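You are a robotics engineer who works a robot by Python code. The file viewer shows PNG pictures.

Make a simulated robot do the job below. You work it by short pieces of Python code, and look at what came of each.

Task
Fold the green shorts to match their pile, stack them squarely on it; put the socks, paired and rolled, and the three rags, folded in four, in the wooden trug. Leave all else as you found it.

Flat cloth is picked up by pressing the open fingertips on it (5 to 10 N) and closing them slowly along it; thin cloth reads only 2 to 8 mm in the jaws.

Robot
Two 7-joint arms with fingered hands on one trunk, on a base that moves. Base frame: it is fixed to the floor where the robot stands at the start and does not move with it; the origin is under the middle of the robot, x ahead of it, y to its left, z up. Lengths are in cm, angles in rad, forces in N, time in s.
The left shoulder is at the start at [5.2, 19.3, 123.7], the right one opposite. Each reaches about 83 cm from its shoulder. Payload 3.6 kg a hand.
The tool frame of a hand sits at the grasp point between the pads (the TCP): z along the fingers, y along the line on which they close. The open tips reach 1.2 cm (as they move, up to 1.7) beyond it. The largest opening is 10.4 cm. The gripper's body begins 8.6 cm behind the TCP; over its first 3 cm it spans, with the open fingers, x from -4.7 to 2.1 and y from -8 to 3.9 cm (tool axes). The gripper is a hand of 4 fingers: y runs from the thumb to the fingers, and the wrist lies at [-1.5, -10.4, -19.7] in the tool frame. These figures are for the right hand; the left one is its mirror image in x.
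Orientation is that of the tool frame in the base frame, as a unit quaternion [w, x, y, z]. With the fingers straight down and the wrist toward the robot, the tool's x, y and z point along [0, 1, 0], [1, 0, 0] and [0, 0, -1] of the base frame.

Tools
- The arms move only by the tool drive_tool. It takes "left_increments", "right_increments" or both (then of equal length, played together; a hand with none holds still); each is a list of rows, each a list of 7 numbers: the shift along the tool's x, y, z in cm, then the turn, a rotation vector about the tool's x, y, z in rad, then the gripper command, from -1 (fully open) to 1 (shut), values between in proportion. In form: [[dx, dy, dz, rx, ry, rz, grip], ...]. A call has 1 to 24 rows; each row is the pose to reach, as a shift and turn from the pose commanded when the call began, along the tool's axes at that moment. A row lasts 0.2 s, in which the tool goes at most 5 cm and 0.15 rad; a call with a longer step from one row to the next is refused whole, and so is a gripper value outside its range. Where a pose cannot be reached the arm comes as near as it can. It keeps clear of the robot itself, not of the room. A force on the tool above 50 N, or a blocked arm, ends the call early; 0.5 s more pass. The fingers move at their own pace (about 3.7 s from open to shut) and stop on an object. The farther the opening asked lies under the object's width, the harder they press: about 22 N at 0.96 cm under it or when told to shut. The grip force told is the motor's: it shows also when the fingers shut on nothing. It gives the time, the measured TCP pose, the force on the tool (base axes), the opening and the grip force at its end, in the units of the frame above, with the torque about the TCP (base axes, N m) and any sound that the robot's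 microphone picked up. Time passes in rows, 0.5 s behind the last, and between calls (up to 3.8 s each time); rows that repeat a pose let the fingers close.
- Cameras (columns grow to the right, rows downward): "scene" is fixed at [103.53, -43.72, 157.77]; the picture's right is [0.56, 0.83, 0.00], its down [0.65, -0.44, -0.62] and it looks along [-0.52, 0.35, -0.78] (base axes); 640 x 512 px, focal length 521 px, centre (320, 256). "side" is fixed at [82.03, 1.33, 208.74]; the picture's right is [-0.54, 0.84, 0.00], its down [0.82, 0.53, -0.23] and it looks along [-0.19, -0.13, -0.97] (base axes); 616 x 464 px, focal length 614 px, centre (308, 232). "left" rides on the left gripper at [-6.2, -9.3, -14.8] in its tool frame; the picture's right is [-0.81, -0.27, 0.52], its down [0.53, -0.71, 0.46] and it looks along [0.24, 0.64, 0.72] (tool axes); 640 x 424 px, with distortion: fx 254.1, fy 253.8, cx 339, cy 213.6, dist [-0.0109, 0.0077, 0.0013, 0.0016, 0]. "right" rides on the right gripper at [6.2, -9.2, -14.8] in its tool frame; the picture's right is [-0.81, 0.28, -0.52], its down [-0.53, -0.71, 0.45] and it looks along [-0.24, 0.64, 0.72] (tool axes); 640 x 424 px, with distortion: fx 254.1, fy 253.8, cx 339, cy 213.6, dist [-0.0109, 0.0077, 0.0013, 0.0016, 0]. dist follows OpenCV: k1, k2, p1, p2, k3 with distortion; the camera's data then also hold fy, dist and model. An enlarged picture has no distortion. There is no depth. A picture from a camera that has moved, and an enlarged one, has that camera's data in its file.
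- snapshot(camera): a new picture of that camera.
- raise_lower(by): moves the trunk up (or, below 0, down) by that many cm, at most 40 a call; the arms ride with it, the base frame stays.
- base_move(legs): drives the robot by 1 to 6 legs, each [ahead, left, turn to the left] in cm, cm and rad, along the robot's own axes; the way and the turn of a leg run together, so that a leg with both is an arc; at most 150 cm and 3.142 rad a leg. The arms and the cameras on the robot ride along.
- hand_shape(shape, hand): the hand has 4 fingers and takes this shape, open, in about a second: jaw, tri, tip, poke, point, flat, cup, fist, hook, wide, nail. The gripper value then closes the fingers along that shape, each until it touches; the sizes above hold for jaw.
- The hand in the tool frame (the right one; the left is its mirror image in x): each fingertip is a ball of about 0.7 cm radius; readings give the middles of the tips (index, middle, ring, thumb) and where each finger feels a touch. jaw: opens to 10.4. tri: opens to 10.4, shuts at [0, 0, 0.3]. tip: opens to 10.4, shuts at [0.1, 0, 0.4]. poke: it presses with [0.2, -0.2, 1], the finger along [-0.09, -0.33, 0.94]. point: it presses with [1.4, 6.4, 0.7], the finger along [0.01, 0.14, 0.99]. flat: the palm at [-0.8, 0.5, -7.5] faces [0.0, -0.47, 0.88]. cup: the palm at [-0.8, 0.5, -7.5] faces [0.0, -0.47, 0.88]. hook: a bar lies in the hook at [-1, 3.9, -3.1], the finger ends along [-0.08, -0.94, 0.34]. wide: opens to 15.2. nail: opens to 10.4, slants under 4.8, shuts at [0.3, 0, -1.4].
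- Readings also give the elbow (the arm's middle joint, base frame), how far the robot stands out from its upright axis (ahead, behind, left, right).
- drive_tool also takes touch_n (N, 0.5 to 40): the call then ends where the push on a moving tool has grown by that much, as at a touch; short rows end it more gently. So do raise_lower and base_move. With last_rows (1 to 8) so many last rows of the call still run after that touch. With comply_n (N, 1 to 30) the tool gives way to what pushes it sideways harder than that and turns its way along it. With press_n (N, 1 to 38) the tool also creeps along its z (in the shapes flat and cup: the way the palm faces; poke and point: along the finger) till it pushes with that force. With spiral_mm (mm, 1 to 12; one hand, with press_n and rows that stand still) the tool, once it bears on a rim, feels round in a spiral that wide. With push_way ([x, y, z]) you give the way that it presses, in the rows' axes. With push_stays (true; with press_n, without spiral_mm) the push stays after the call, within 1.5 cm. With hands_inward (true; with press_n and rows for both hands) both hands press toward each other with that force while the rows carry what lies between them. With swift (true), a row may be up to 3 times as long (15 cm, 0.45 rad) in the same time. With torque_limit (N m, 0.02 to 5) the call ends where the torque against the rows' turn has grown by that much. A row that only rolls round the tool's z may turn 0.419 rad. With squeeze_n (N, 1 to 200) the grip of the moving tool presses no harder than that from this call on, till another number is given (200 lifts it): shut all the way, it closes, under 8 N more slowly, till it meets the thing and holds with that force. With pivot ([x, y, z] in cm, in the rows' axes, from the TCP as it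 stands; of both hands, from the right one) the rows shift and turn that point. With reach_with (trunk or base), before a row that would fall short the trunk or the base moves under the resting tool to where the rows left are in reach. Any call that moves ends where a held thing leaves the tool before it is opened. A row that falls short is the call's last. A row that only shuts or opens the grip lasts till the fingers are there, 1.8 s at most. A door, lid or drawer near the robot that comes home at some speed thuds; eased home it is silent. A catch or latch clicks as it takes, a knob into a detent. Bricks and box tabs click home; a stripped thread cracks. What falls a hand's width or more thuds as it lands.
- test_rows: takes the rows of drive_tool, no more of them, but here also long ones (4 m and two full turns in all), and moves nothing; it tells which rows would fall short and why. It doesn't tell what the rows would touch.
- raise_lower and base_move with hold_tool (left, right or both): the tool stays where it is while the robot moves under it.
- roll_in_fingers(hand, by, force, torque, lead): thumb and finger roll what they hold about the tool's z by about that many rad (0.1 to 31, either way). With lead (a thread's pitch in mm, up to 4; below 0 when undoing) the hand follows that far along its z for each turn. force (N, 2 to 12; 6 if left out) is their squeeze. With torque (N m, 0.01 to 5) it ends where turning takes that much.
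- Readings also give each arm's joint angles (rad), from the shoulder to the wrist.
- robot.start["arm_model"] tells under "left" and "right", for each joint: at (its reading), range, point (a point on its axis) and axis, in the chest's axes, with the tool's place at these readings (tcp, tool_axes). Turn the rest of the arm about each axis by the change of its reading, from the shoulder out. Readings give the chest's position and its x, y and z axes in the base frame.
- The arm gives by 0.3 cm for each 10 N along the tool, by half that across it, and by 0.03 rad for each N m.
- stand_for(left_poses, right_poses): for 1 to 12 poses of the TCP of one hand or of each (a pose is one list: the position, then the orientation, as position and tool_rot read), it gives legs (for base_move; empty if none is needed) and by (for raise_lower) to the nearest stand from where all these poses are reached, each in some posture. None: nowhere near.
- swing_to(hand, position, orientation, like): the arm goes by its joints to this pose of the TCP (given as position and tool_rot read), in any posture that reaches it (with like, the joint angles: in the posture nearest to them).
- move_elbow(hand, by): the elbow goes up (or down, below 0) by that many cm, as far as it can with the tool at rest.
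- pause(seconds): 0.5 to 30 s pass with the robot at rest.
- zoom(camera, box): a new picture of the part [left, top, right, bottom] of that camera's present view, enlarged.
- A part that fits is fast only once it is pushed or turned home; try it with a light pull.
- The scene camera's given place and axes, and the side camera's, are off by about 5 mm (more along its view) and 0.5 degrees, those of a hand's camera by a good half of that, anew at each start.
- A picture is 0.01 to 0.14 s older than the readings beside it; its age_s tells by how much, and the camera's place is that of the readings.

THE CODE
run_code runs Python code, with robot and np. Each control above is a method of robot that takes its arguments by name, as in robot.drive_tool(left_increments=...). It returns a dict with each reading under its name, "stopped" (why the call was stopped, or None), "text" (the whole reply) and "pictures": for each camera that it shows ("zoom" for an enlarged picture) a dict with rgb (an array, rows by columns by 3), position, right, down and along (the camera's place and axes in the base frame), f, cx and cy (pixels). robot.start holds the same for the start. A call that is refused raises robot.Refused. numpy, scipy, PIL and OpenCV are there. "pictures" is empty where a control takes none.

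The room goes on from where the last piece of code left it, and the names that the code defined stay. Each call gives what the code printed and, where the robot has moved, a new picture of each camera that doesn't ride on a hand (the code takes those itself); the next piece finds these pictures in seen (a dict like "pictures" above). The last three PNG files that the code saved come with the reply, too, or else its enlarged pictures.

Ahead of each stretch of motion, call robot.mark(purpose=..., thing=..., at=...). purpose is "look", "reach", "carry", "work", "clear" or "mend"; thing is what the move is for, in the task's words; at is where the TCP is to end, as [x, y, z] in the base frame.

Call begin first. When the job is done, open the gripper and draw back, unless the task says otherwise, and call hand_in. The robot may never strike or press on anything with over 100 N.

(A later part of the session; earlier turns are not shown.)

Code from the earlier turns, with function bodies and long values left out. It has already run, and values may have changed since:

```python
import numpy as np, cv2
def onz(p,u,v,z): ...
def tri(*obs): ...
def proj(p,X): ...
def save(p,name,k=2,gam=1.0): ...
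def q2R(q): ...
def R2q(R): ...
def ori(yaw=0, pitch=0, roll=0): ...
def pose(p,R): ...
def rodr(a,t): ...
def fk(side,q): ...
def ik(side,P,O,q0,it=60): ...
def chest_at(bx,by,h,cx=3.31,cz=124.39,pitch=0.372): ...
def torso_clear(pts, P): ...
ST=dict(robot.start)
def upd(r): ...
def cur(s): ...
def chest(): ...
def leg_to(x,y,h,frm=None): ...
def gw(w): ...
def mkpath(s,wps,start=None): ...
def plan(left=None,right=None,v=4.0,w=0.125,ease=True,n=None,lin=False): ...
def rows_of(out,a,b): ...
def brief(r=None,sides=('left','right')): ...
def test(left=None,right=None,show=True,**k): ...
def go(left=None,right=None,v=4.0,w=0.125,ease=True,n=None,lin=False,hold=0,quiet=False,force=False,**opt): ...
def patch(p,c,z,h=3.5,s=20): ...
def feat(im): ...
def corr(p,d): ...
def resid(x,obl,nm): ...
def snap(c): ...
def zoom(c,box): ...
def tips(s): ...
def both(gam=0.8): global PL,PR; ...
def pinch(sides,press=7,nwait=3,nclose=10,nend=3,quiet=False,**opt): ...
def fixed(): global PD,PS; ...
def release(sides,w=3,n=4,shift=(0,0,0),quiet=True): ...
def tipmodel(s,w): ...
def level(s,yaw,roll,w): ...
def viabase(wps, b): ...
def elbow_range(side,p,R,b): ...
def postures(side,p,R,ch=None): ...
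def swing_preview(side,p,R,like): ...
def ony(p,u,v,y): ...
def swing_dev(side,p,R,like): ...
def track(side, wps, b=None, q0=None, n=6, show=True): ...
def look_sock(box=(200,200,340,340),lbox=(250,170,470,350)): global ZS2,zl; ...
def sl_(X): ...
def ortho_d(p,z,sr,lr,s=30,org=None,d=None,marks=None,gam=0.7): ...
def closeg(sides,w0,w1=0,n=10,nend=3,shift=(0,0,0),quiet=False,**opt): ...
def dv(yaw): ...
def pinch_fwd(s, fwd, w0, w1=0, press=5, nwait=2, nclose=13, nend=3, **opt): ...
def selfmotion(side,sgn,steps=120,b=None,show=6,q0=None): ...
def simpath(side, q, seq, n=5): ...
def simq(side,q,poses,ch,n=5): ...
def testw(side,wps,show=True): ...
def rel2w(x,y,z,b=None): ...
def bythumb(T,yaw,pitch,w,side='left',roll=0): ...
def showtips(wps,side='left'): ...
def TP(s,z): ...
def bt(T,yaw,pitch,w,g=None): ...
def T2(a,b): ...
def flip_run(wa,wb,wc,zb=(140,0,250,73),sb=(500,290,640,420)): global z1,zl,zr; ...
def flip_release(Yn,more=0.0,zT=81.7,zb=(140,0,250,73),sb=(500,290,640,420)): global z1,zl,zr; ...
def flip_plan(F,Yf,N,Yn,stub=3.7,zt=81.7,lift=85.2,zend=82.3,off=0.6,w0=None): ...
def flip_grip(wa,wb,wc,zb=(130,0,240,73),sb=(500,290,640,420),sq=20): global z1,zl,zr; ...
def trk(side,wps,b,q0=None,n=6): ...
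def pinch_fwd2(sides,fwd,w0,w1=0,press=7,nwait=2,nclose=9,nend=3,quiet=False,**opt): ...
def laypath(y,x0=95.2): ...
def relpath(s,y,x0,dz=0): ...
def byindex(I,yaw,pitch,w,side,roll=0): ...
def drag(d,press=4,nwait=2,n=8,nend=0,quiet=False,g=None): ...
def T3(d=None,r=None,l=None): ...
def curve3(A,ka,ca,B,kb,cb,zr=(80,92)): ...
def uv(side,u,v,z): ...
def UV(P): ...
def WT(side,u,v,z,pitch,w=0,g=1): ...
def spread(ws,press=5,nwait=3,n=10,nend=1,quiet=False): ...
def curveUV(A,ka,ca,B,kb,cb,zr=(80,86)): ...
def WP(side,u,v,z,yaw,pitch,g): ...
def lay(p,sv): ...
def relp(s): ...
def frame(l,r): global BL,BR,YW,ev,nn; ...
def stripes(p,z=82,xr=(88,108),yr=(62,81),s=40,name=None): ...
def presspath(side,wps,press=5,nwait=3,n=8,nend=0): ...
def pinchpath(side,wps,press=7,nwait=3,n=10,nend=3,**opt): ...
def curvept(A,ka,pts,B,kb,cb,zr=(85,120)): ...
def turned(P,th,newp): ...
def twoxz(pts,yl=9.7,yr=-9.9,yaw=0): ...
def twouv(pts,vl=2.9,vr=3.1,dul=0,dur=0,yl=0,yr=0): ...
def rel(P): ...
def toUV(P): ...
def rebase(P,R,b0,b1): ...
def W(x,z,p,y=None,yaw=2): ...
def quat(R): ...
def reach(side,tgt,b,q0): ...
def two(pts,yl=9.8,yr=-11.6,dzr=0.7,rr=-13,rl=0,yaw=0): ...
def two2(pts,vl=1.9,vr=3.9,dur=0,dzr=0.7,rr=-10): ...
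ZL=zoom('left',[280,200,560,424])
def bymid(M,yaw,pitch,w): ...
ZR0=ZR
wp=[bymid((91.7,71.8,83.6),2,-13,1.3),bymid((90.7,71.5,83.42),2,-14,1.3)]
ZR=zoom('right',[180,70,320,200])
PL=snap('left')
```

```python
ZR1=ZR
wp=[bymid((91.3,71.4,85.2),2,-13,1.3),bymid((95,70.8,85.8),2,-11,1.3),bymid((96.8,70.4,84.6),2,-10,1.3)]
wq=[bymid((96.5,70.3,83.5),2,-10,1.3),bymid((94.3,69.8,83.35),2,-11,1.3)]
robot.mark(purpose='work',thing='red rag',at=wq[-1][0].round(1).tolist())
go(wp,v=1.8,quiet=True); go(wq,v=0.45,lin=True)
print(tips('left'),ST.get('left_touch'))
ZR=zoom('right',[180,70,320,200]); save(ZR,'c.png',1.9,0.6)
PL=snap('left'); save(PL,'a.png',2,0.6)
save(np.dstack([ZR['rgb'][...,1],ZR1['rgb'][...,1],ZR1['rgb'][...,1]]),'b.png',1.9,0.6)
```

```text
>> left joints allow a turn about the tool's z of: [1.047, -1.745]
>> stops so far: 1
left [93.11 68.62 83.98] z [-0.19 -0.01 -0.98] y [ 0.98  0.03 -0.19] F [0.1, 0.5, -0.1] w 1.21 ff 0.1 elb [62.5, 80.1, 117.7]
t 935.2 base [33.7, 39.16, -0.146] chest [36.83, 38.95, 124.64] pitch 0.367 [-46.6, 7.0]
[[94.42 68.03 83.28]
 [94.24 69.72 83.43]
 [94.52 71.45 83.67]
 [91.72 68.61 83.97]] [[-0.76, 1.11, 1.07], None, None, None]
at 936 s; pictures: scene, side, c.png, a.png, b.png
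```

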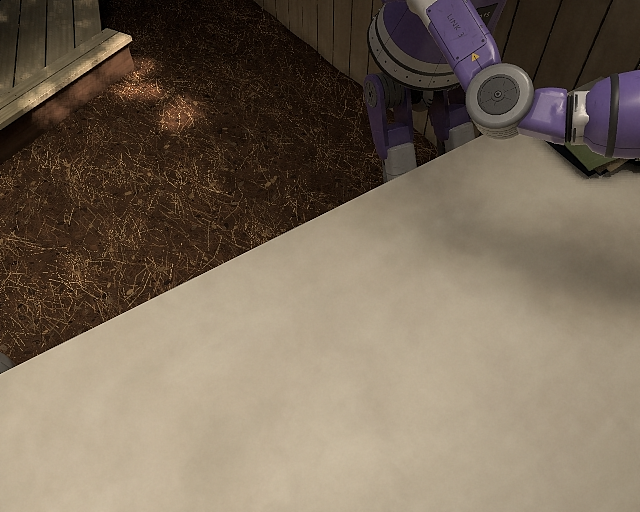

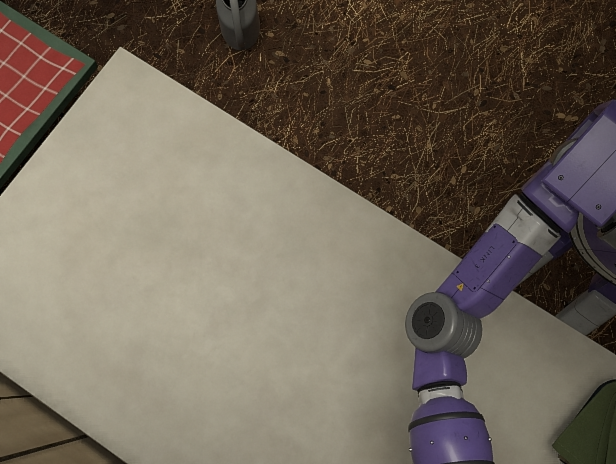

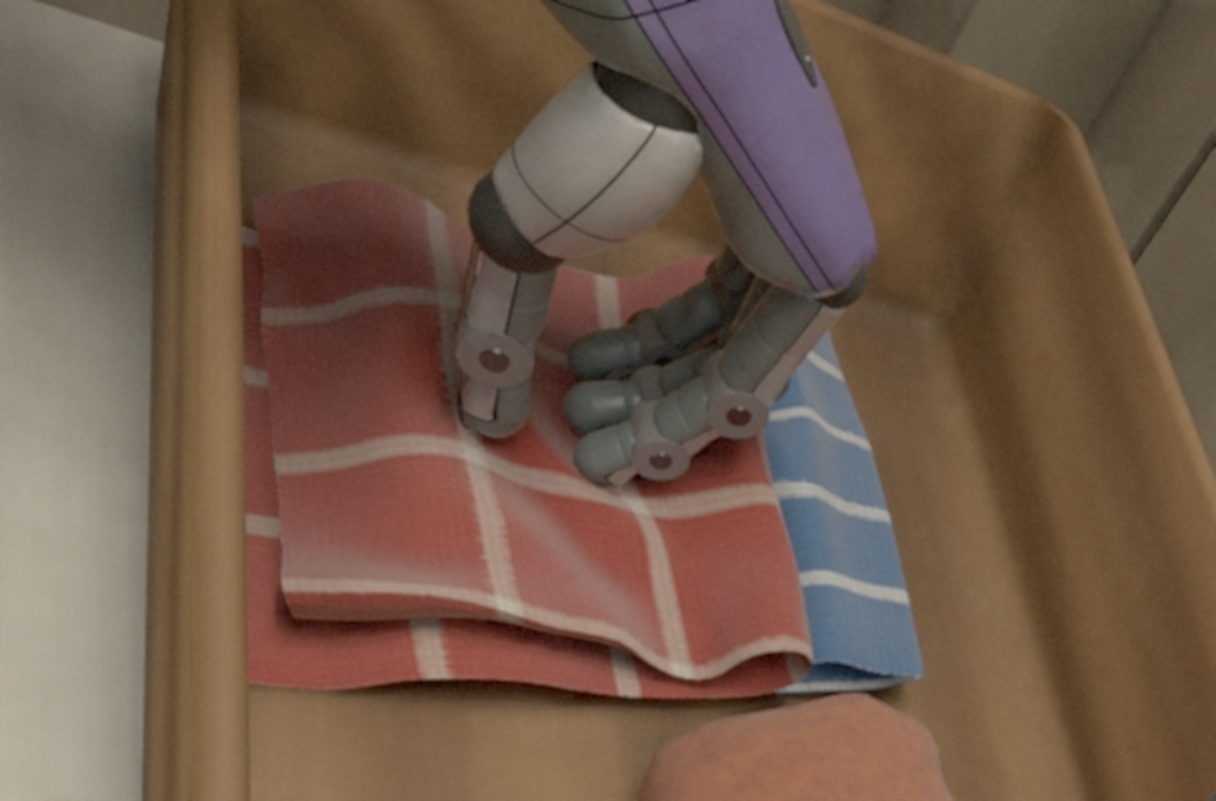

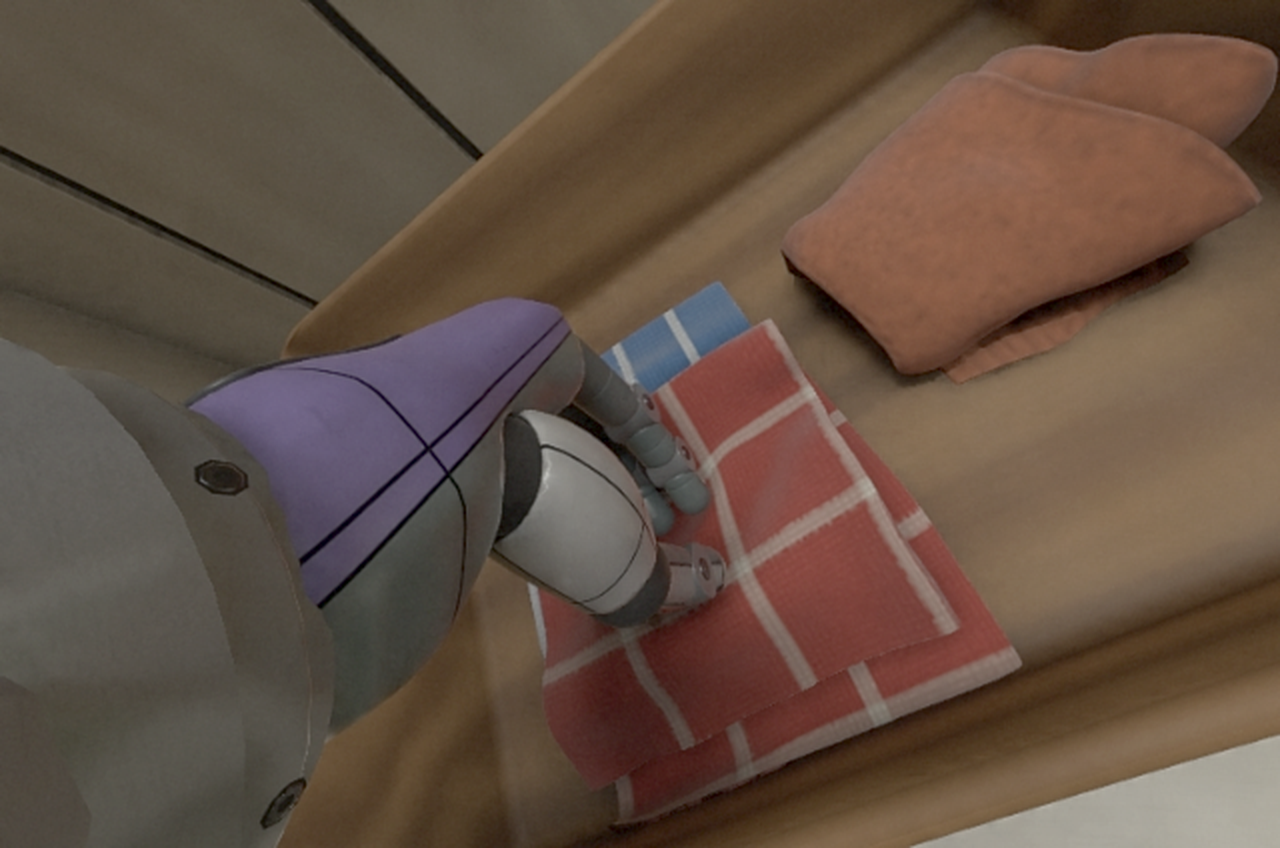

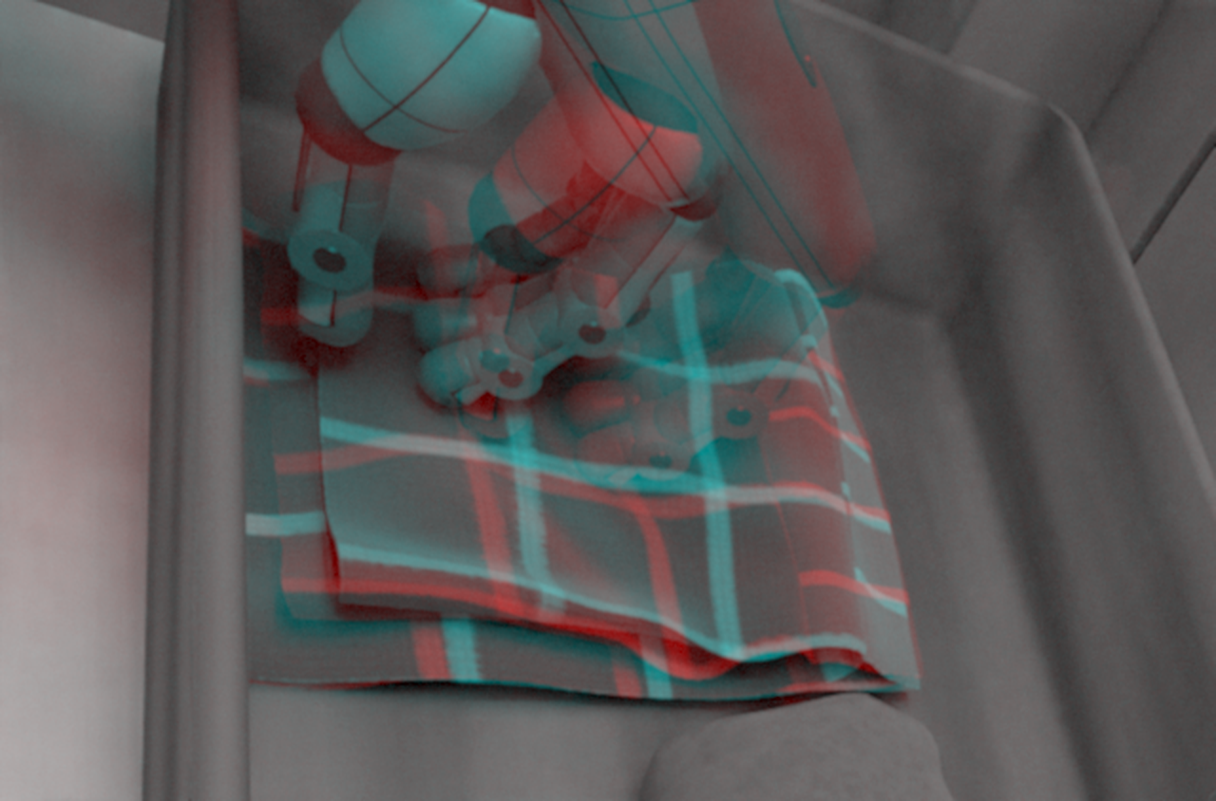

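```python
p0,R0_=cur('left')
robot.mark(purpose='clear',thing='red rag',at=[93.5,66,99])
go([(p0+[0.2,0,1.6],R0_,gw(1.5)),(np.array([93.8,68.2,91]),ori(2,-12),gw(3)),(np.array([93.5,66,99]),ori(0,-10),gw(5))],v=2.2)
ZR=zoom('right',[180,70,320,200]); save(ZR,'c.png',1.9,0.6)
PL=snap('left'); save(PL,'a.png',2,0.6)
ZL=zoom('left',[300,210,500,400]); save(ZL,'b.png',2,0.55)
```

```text
>> left joints allow a turn about the tool's z of: [1.571, -2.094]
>> stops so far: 1
left [93.44 66.04 99.01] z [-0.17 -0.   -0.99] y [ 0.99  0.   -0.17] F [0.3, 0.5, -0.2] w 4.73 ff 0.1 elb [61.5, 81.8, 123.2]
t 937.7 base [33.7, 39.16, -0.146] chest [36.78, 38.96, 124.74] pitch 0.364 [-46.6, 7.0]
at 938 s; pictures: scene, side, c.png, a.png, b.png
```

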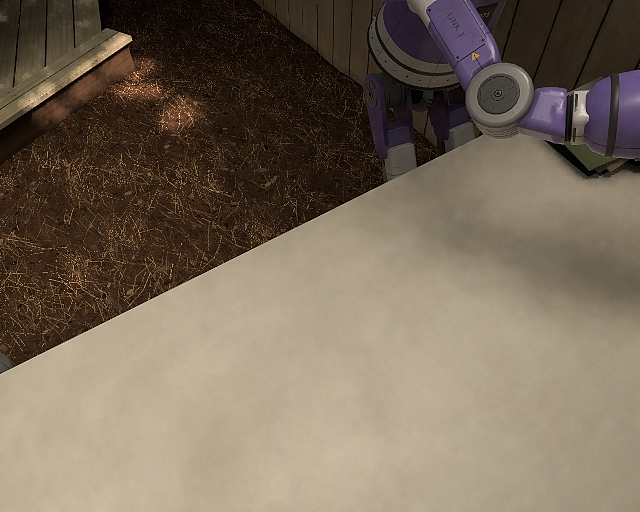

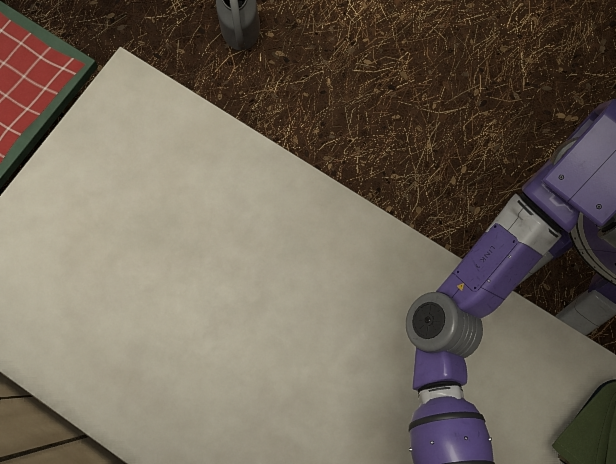

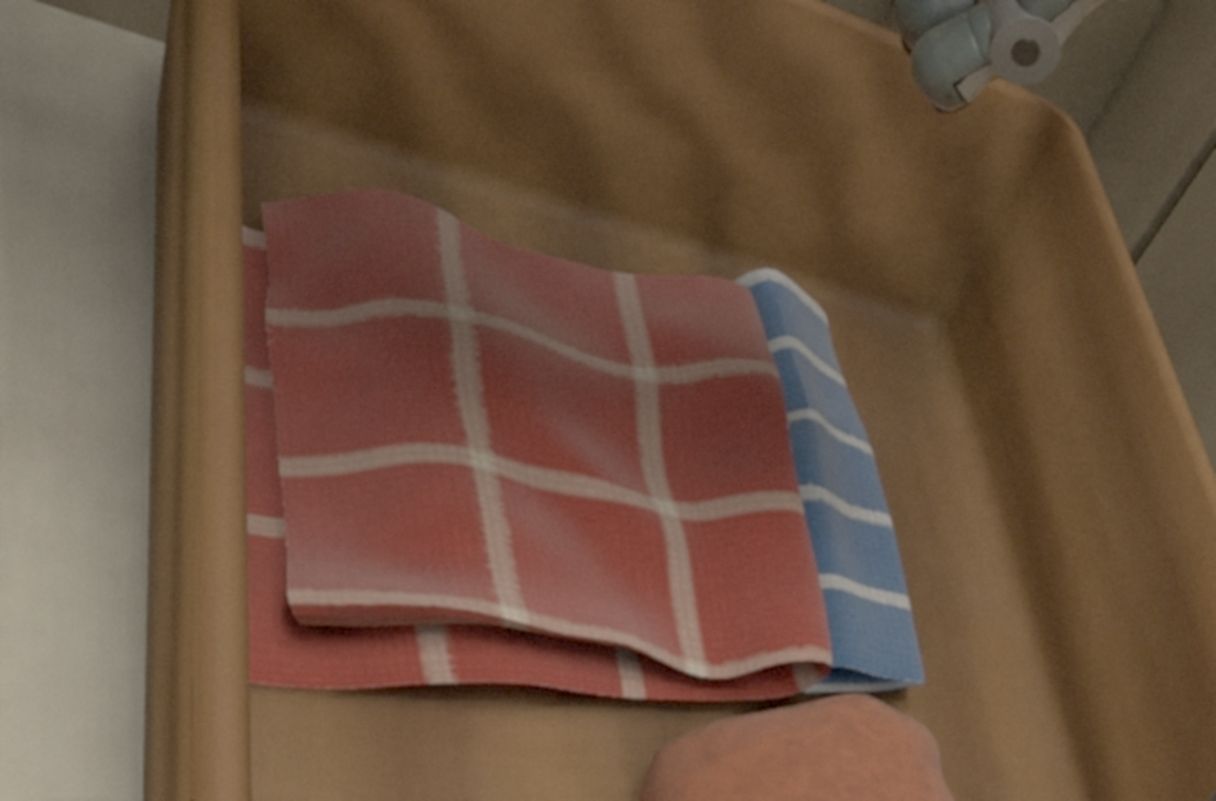

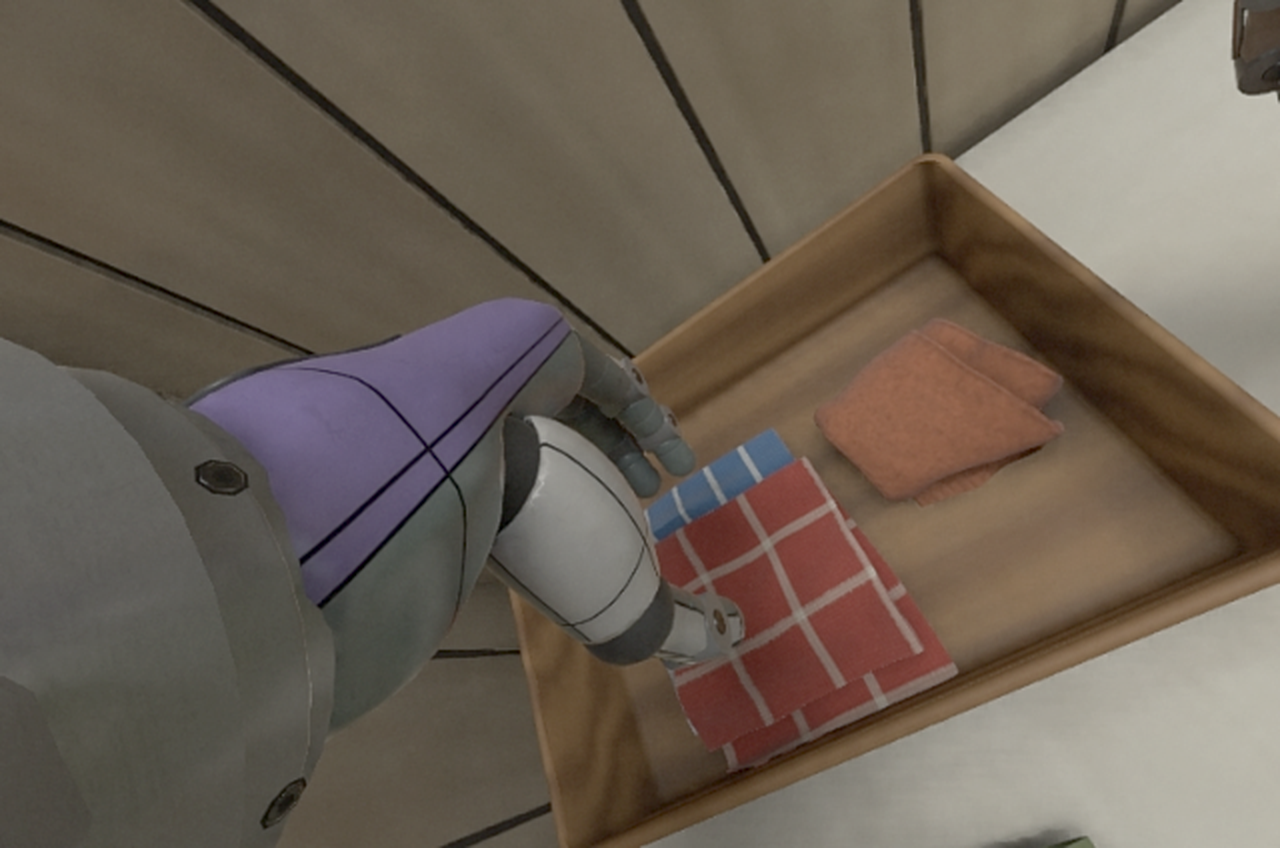

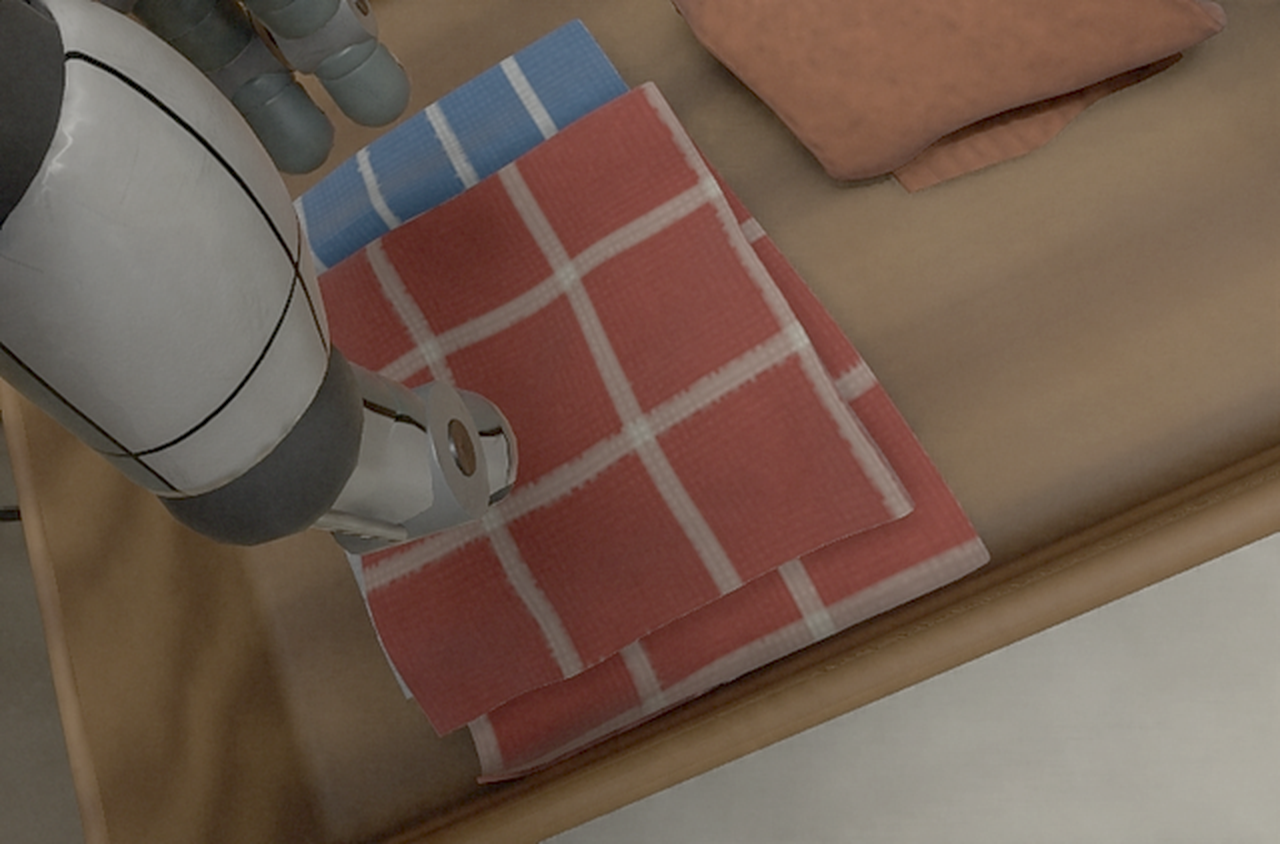

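```python
for nm,a,b in [('L1 left corner',(440,736),(262,203)),('L1 right',(912,512),(297,622)),('L1 s end',(732,590),(279,466)),('L1 s2 end',(572,674),(266,317)),('cross a',(640,433),(481,461)),('cross b',(490,520),(460,313)),('cross c',(568,274),(661,506)),('fold R',(648,83),(828,655)),('blue fold',(580,20),(923,683)),('low stripe edge',(872,372),(440,684))]:
    r=tri((ZL,a[0]/2,a[1]/2),(ZR,b[0]/1.9,b[1]/1.9)); print(nm,r)
for z in (81.5,82,82.5): print(z,onz(ZL,990/2,560/2,z).round(1),onz(ZL,479/2,781/2,z).round(1))
PR=snap('right'); save(PR,'a.png',2,0.7)
Z5=zoom('right',[230,170,340,260]); save(Z5,'b.png',1.6,0.6)
Z6=zoom('left',[390,140,550,265]); save(Z6,'c.png',1.6,0.6)
```

```text
L1 left corner (array([86.97, 76.68, 81.7 ]), [0.02, 0.02])
L1 right (array([87.21, 62.28, 82.02]), [0.15, 0.15])
L1 s end (array([87.18, 67.36, 81.59]), [0.01, 0.01])
L1 s2 end (array([86.98, 72.34, 81.68]), [0.02, 0.02])
cross a (array([91.39, 67.32, 83.13]), [0.03, 0.03])
cross b (array([91.13, 72.11, 83.55]), [0.05, 0.05])
cross c (array([96.05, 67.17, 83.  ]), [0.03, 0.03])
fold R (array([99.65, 62.3 , 83.61]), [0.01, 0.01])
blue fold (array([103.45,  63.24,  81.97]), [0.08, 0.08])
low stripe edge (array([90.35, 61.34, 81.57]), [0.04, 0.04])
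81.5 [85.5 61.3 81.5] [85.6 76.1 81.5]
82 [85.5 61.3 82. ] [85.6 75.9 82. ]
82.5 [85.5 61.3 82.5] [85.6 75.6 82.5]
at 938 s; pictures: a.png, b.png, c.png
```

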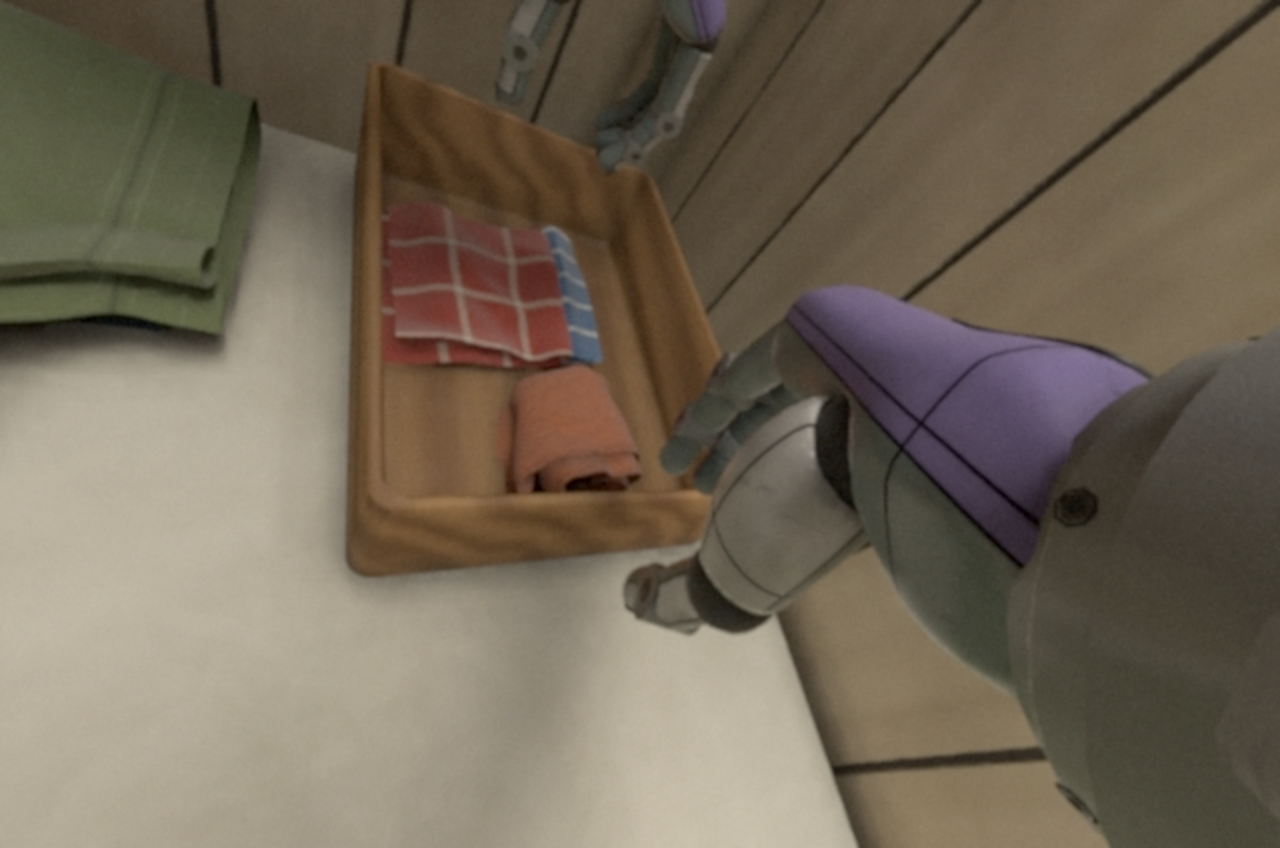

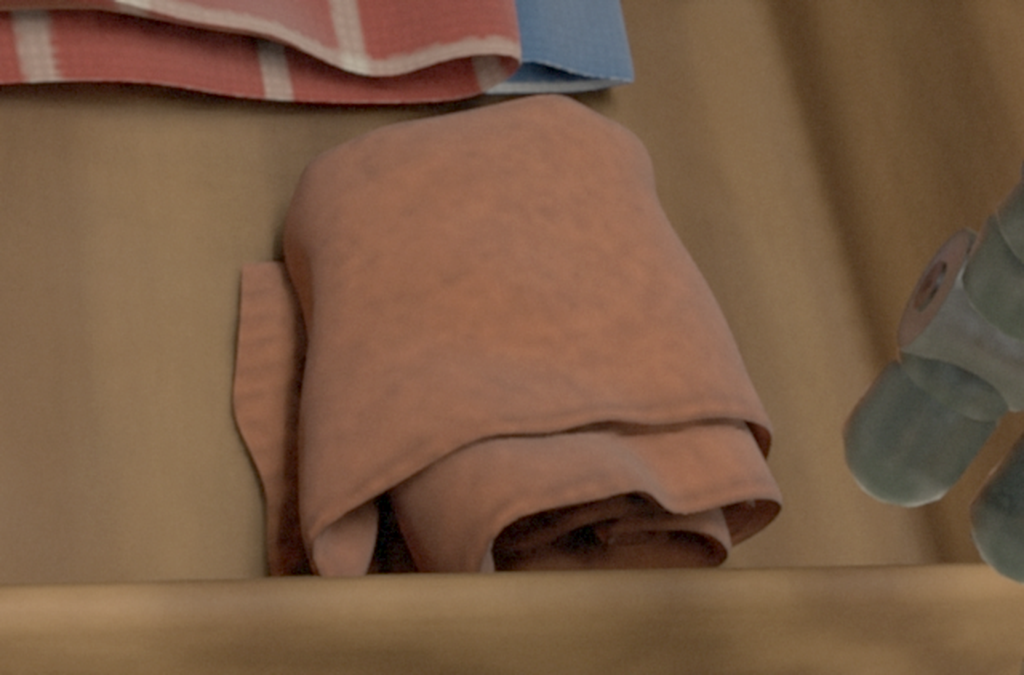

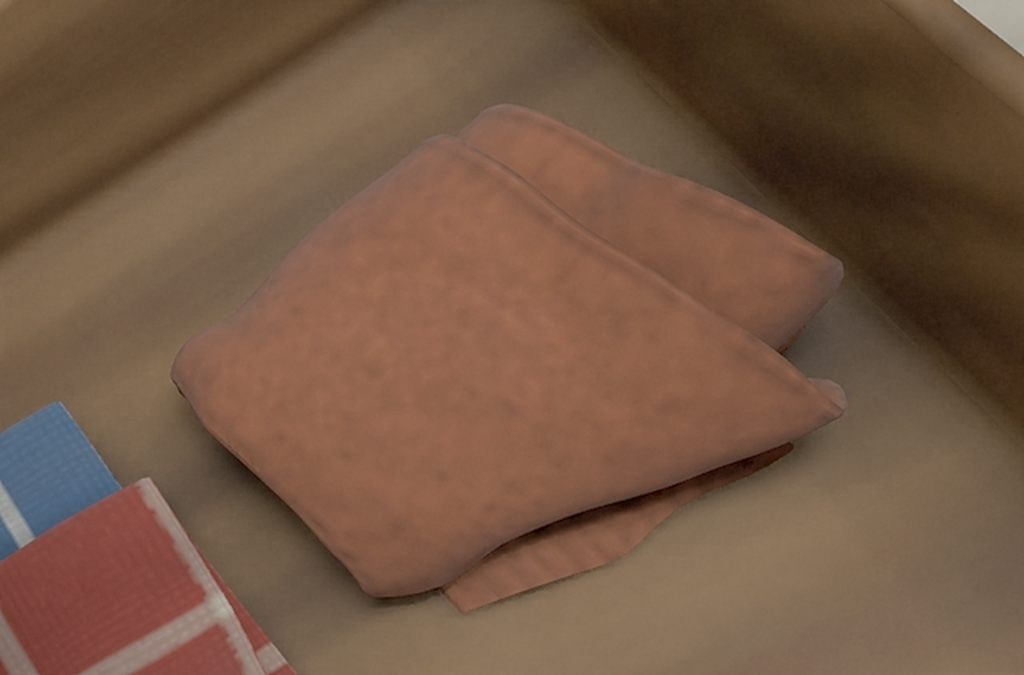

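```python
L=[(np.array([87,60,104.]),ori(-3,-8),gw(8)),(np.array([78,52,108.]),ori(-8,-5),gw(10.4))]
R=[(np.array([86,36,102.]),ori(50,5),gw(8)),(np.array([76,28,105.]),ori(45,5),gw(10.4))]
print(test(L,R,v=3))
robot.mark(purpose='clear',thing='wooden trug',at=[78,52,108])
go(L,R,v=3,hold=3)
both(); fixed()
p=zoom('scene',[510,50,640,200]); save(p,'c.png',1.6,0.7)
```

```text
N 9 | every row is in reach
True
>> left_mean force: [0.44, 0.24, -0.08]
>> right_mean force: [0.09, -0.15, -0.12]
>> left joints allow a turn about the tool's z of: [4.014, -2.269]
>> right joints allow a turn about the tool's z of: [2.443, -3.316]
>> stops so far: 1
left [ 78.    51.99 108.02] z [-0.09  0.01 -1.  ] y [ 0.99 -0.14 -0.09] F [0.6, 0.2, -0.1] w 10.28 ff 0.1 elb [61.0, 82.2, 126.3]
right [ 75.97  27.99 105.  ] z [ 0.06  0.06 -1.  ] y [0.7  0.71 0.09] F [0.3, -0.1, -0.2] w 9.65 ff 0.1 elb [53.5, -1.1, 108.3]
t 940.1 base [33.7, 39.16, -0.146] chest [36.87, 38.95, 124.53] pitch 0.369 [-46.6, 7.0]
at 941 s; pictures: scene, side, a.png, b.png, c.png
```

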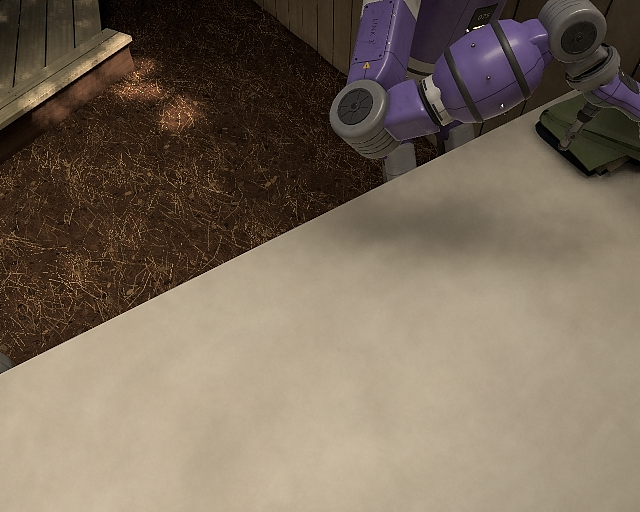

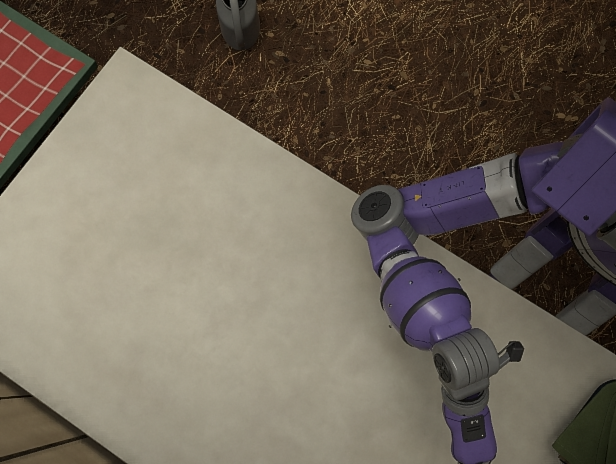

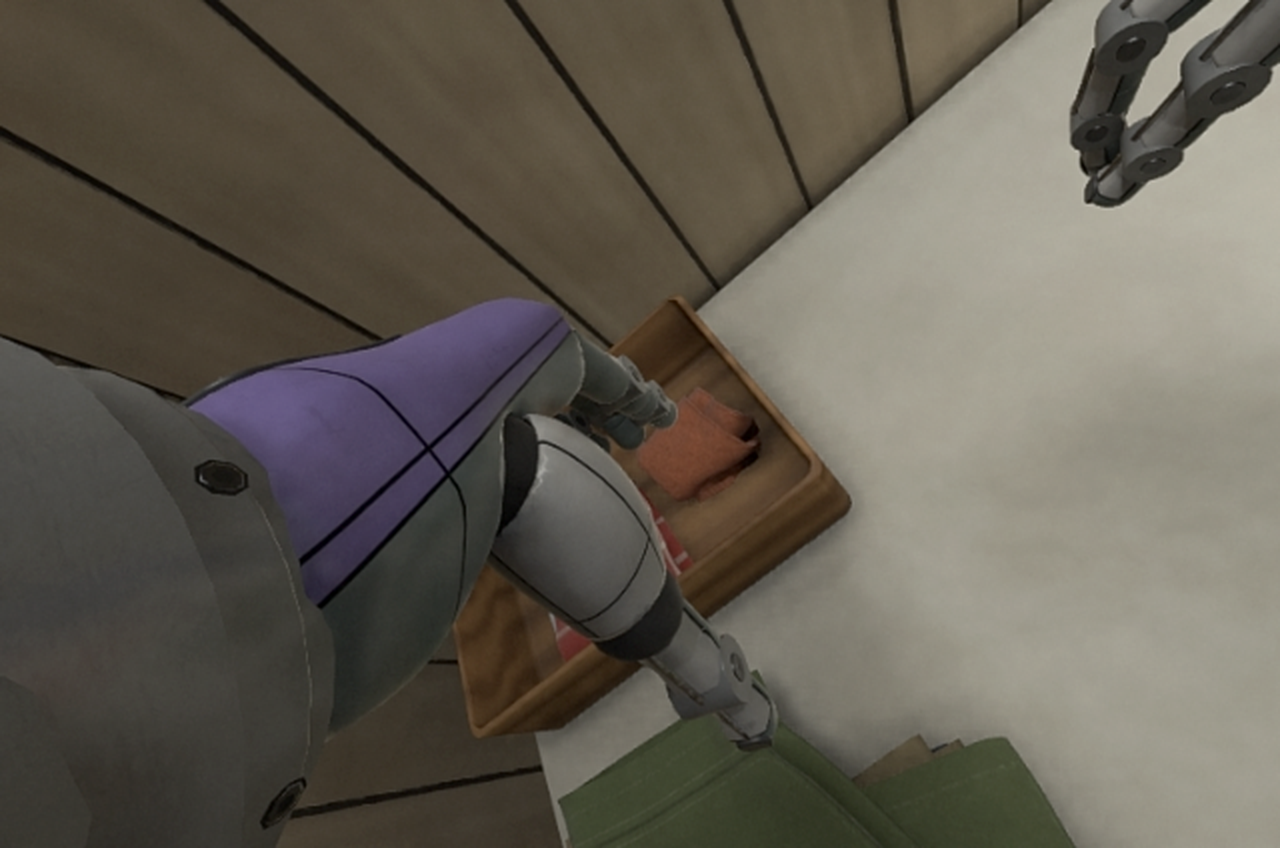

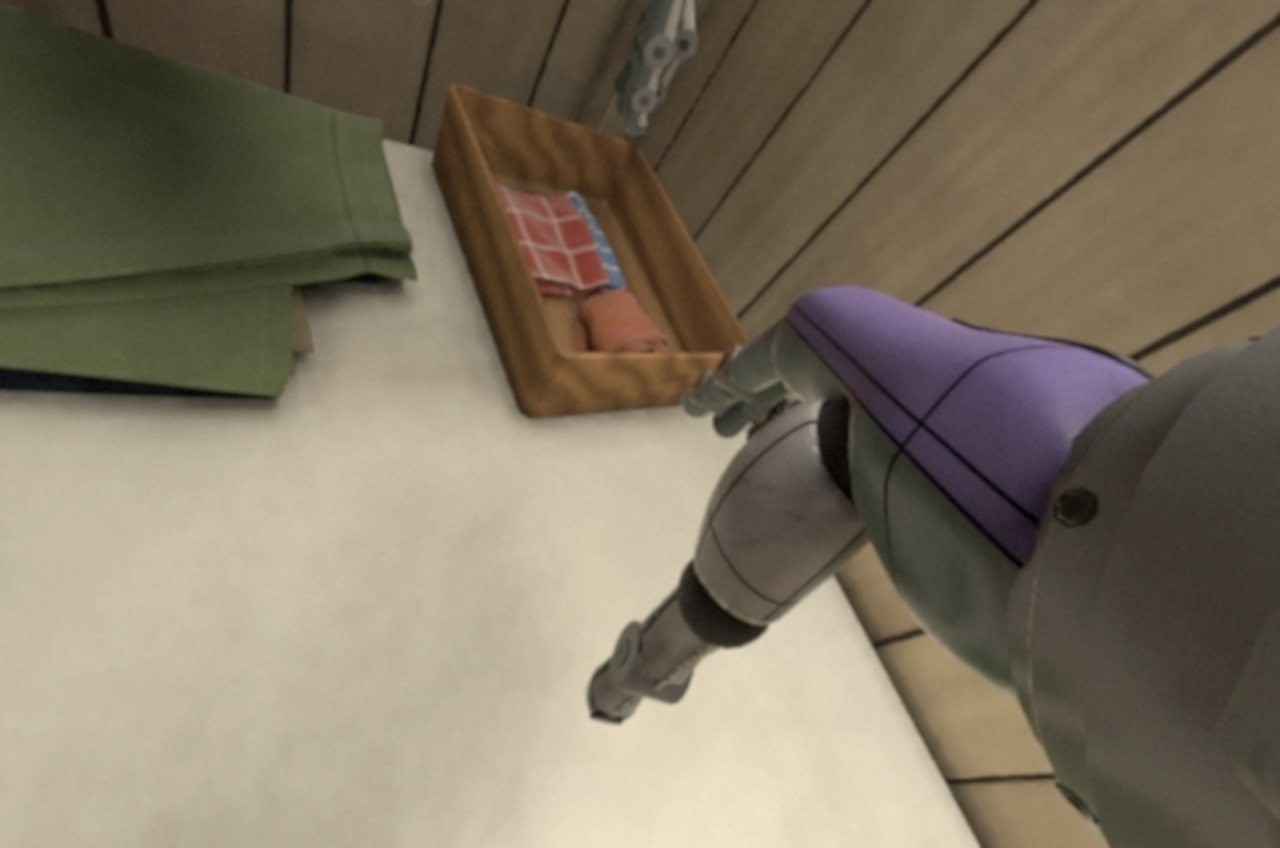

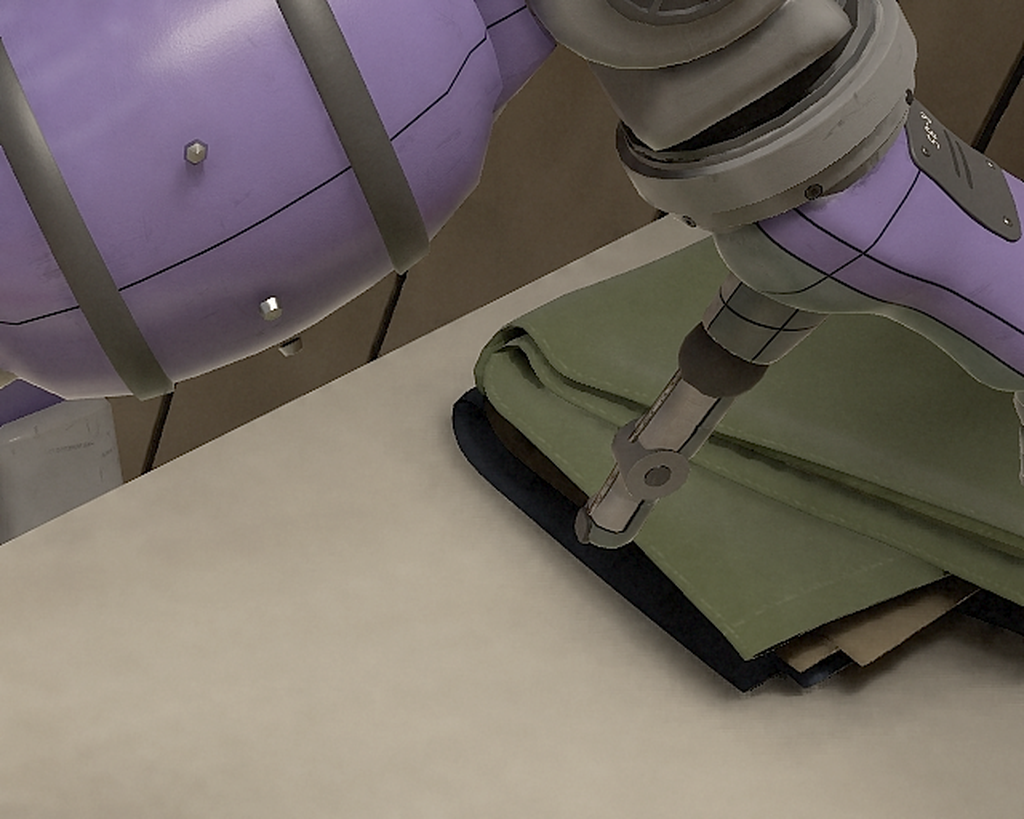

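Request:
hand_in()

```text
Handed in.
```

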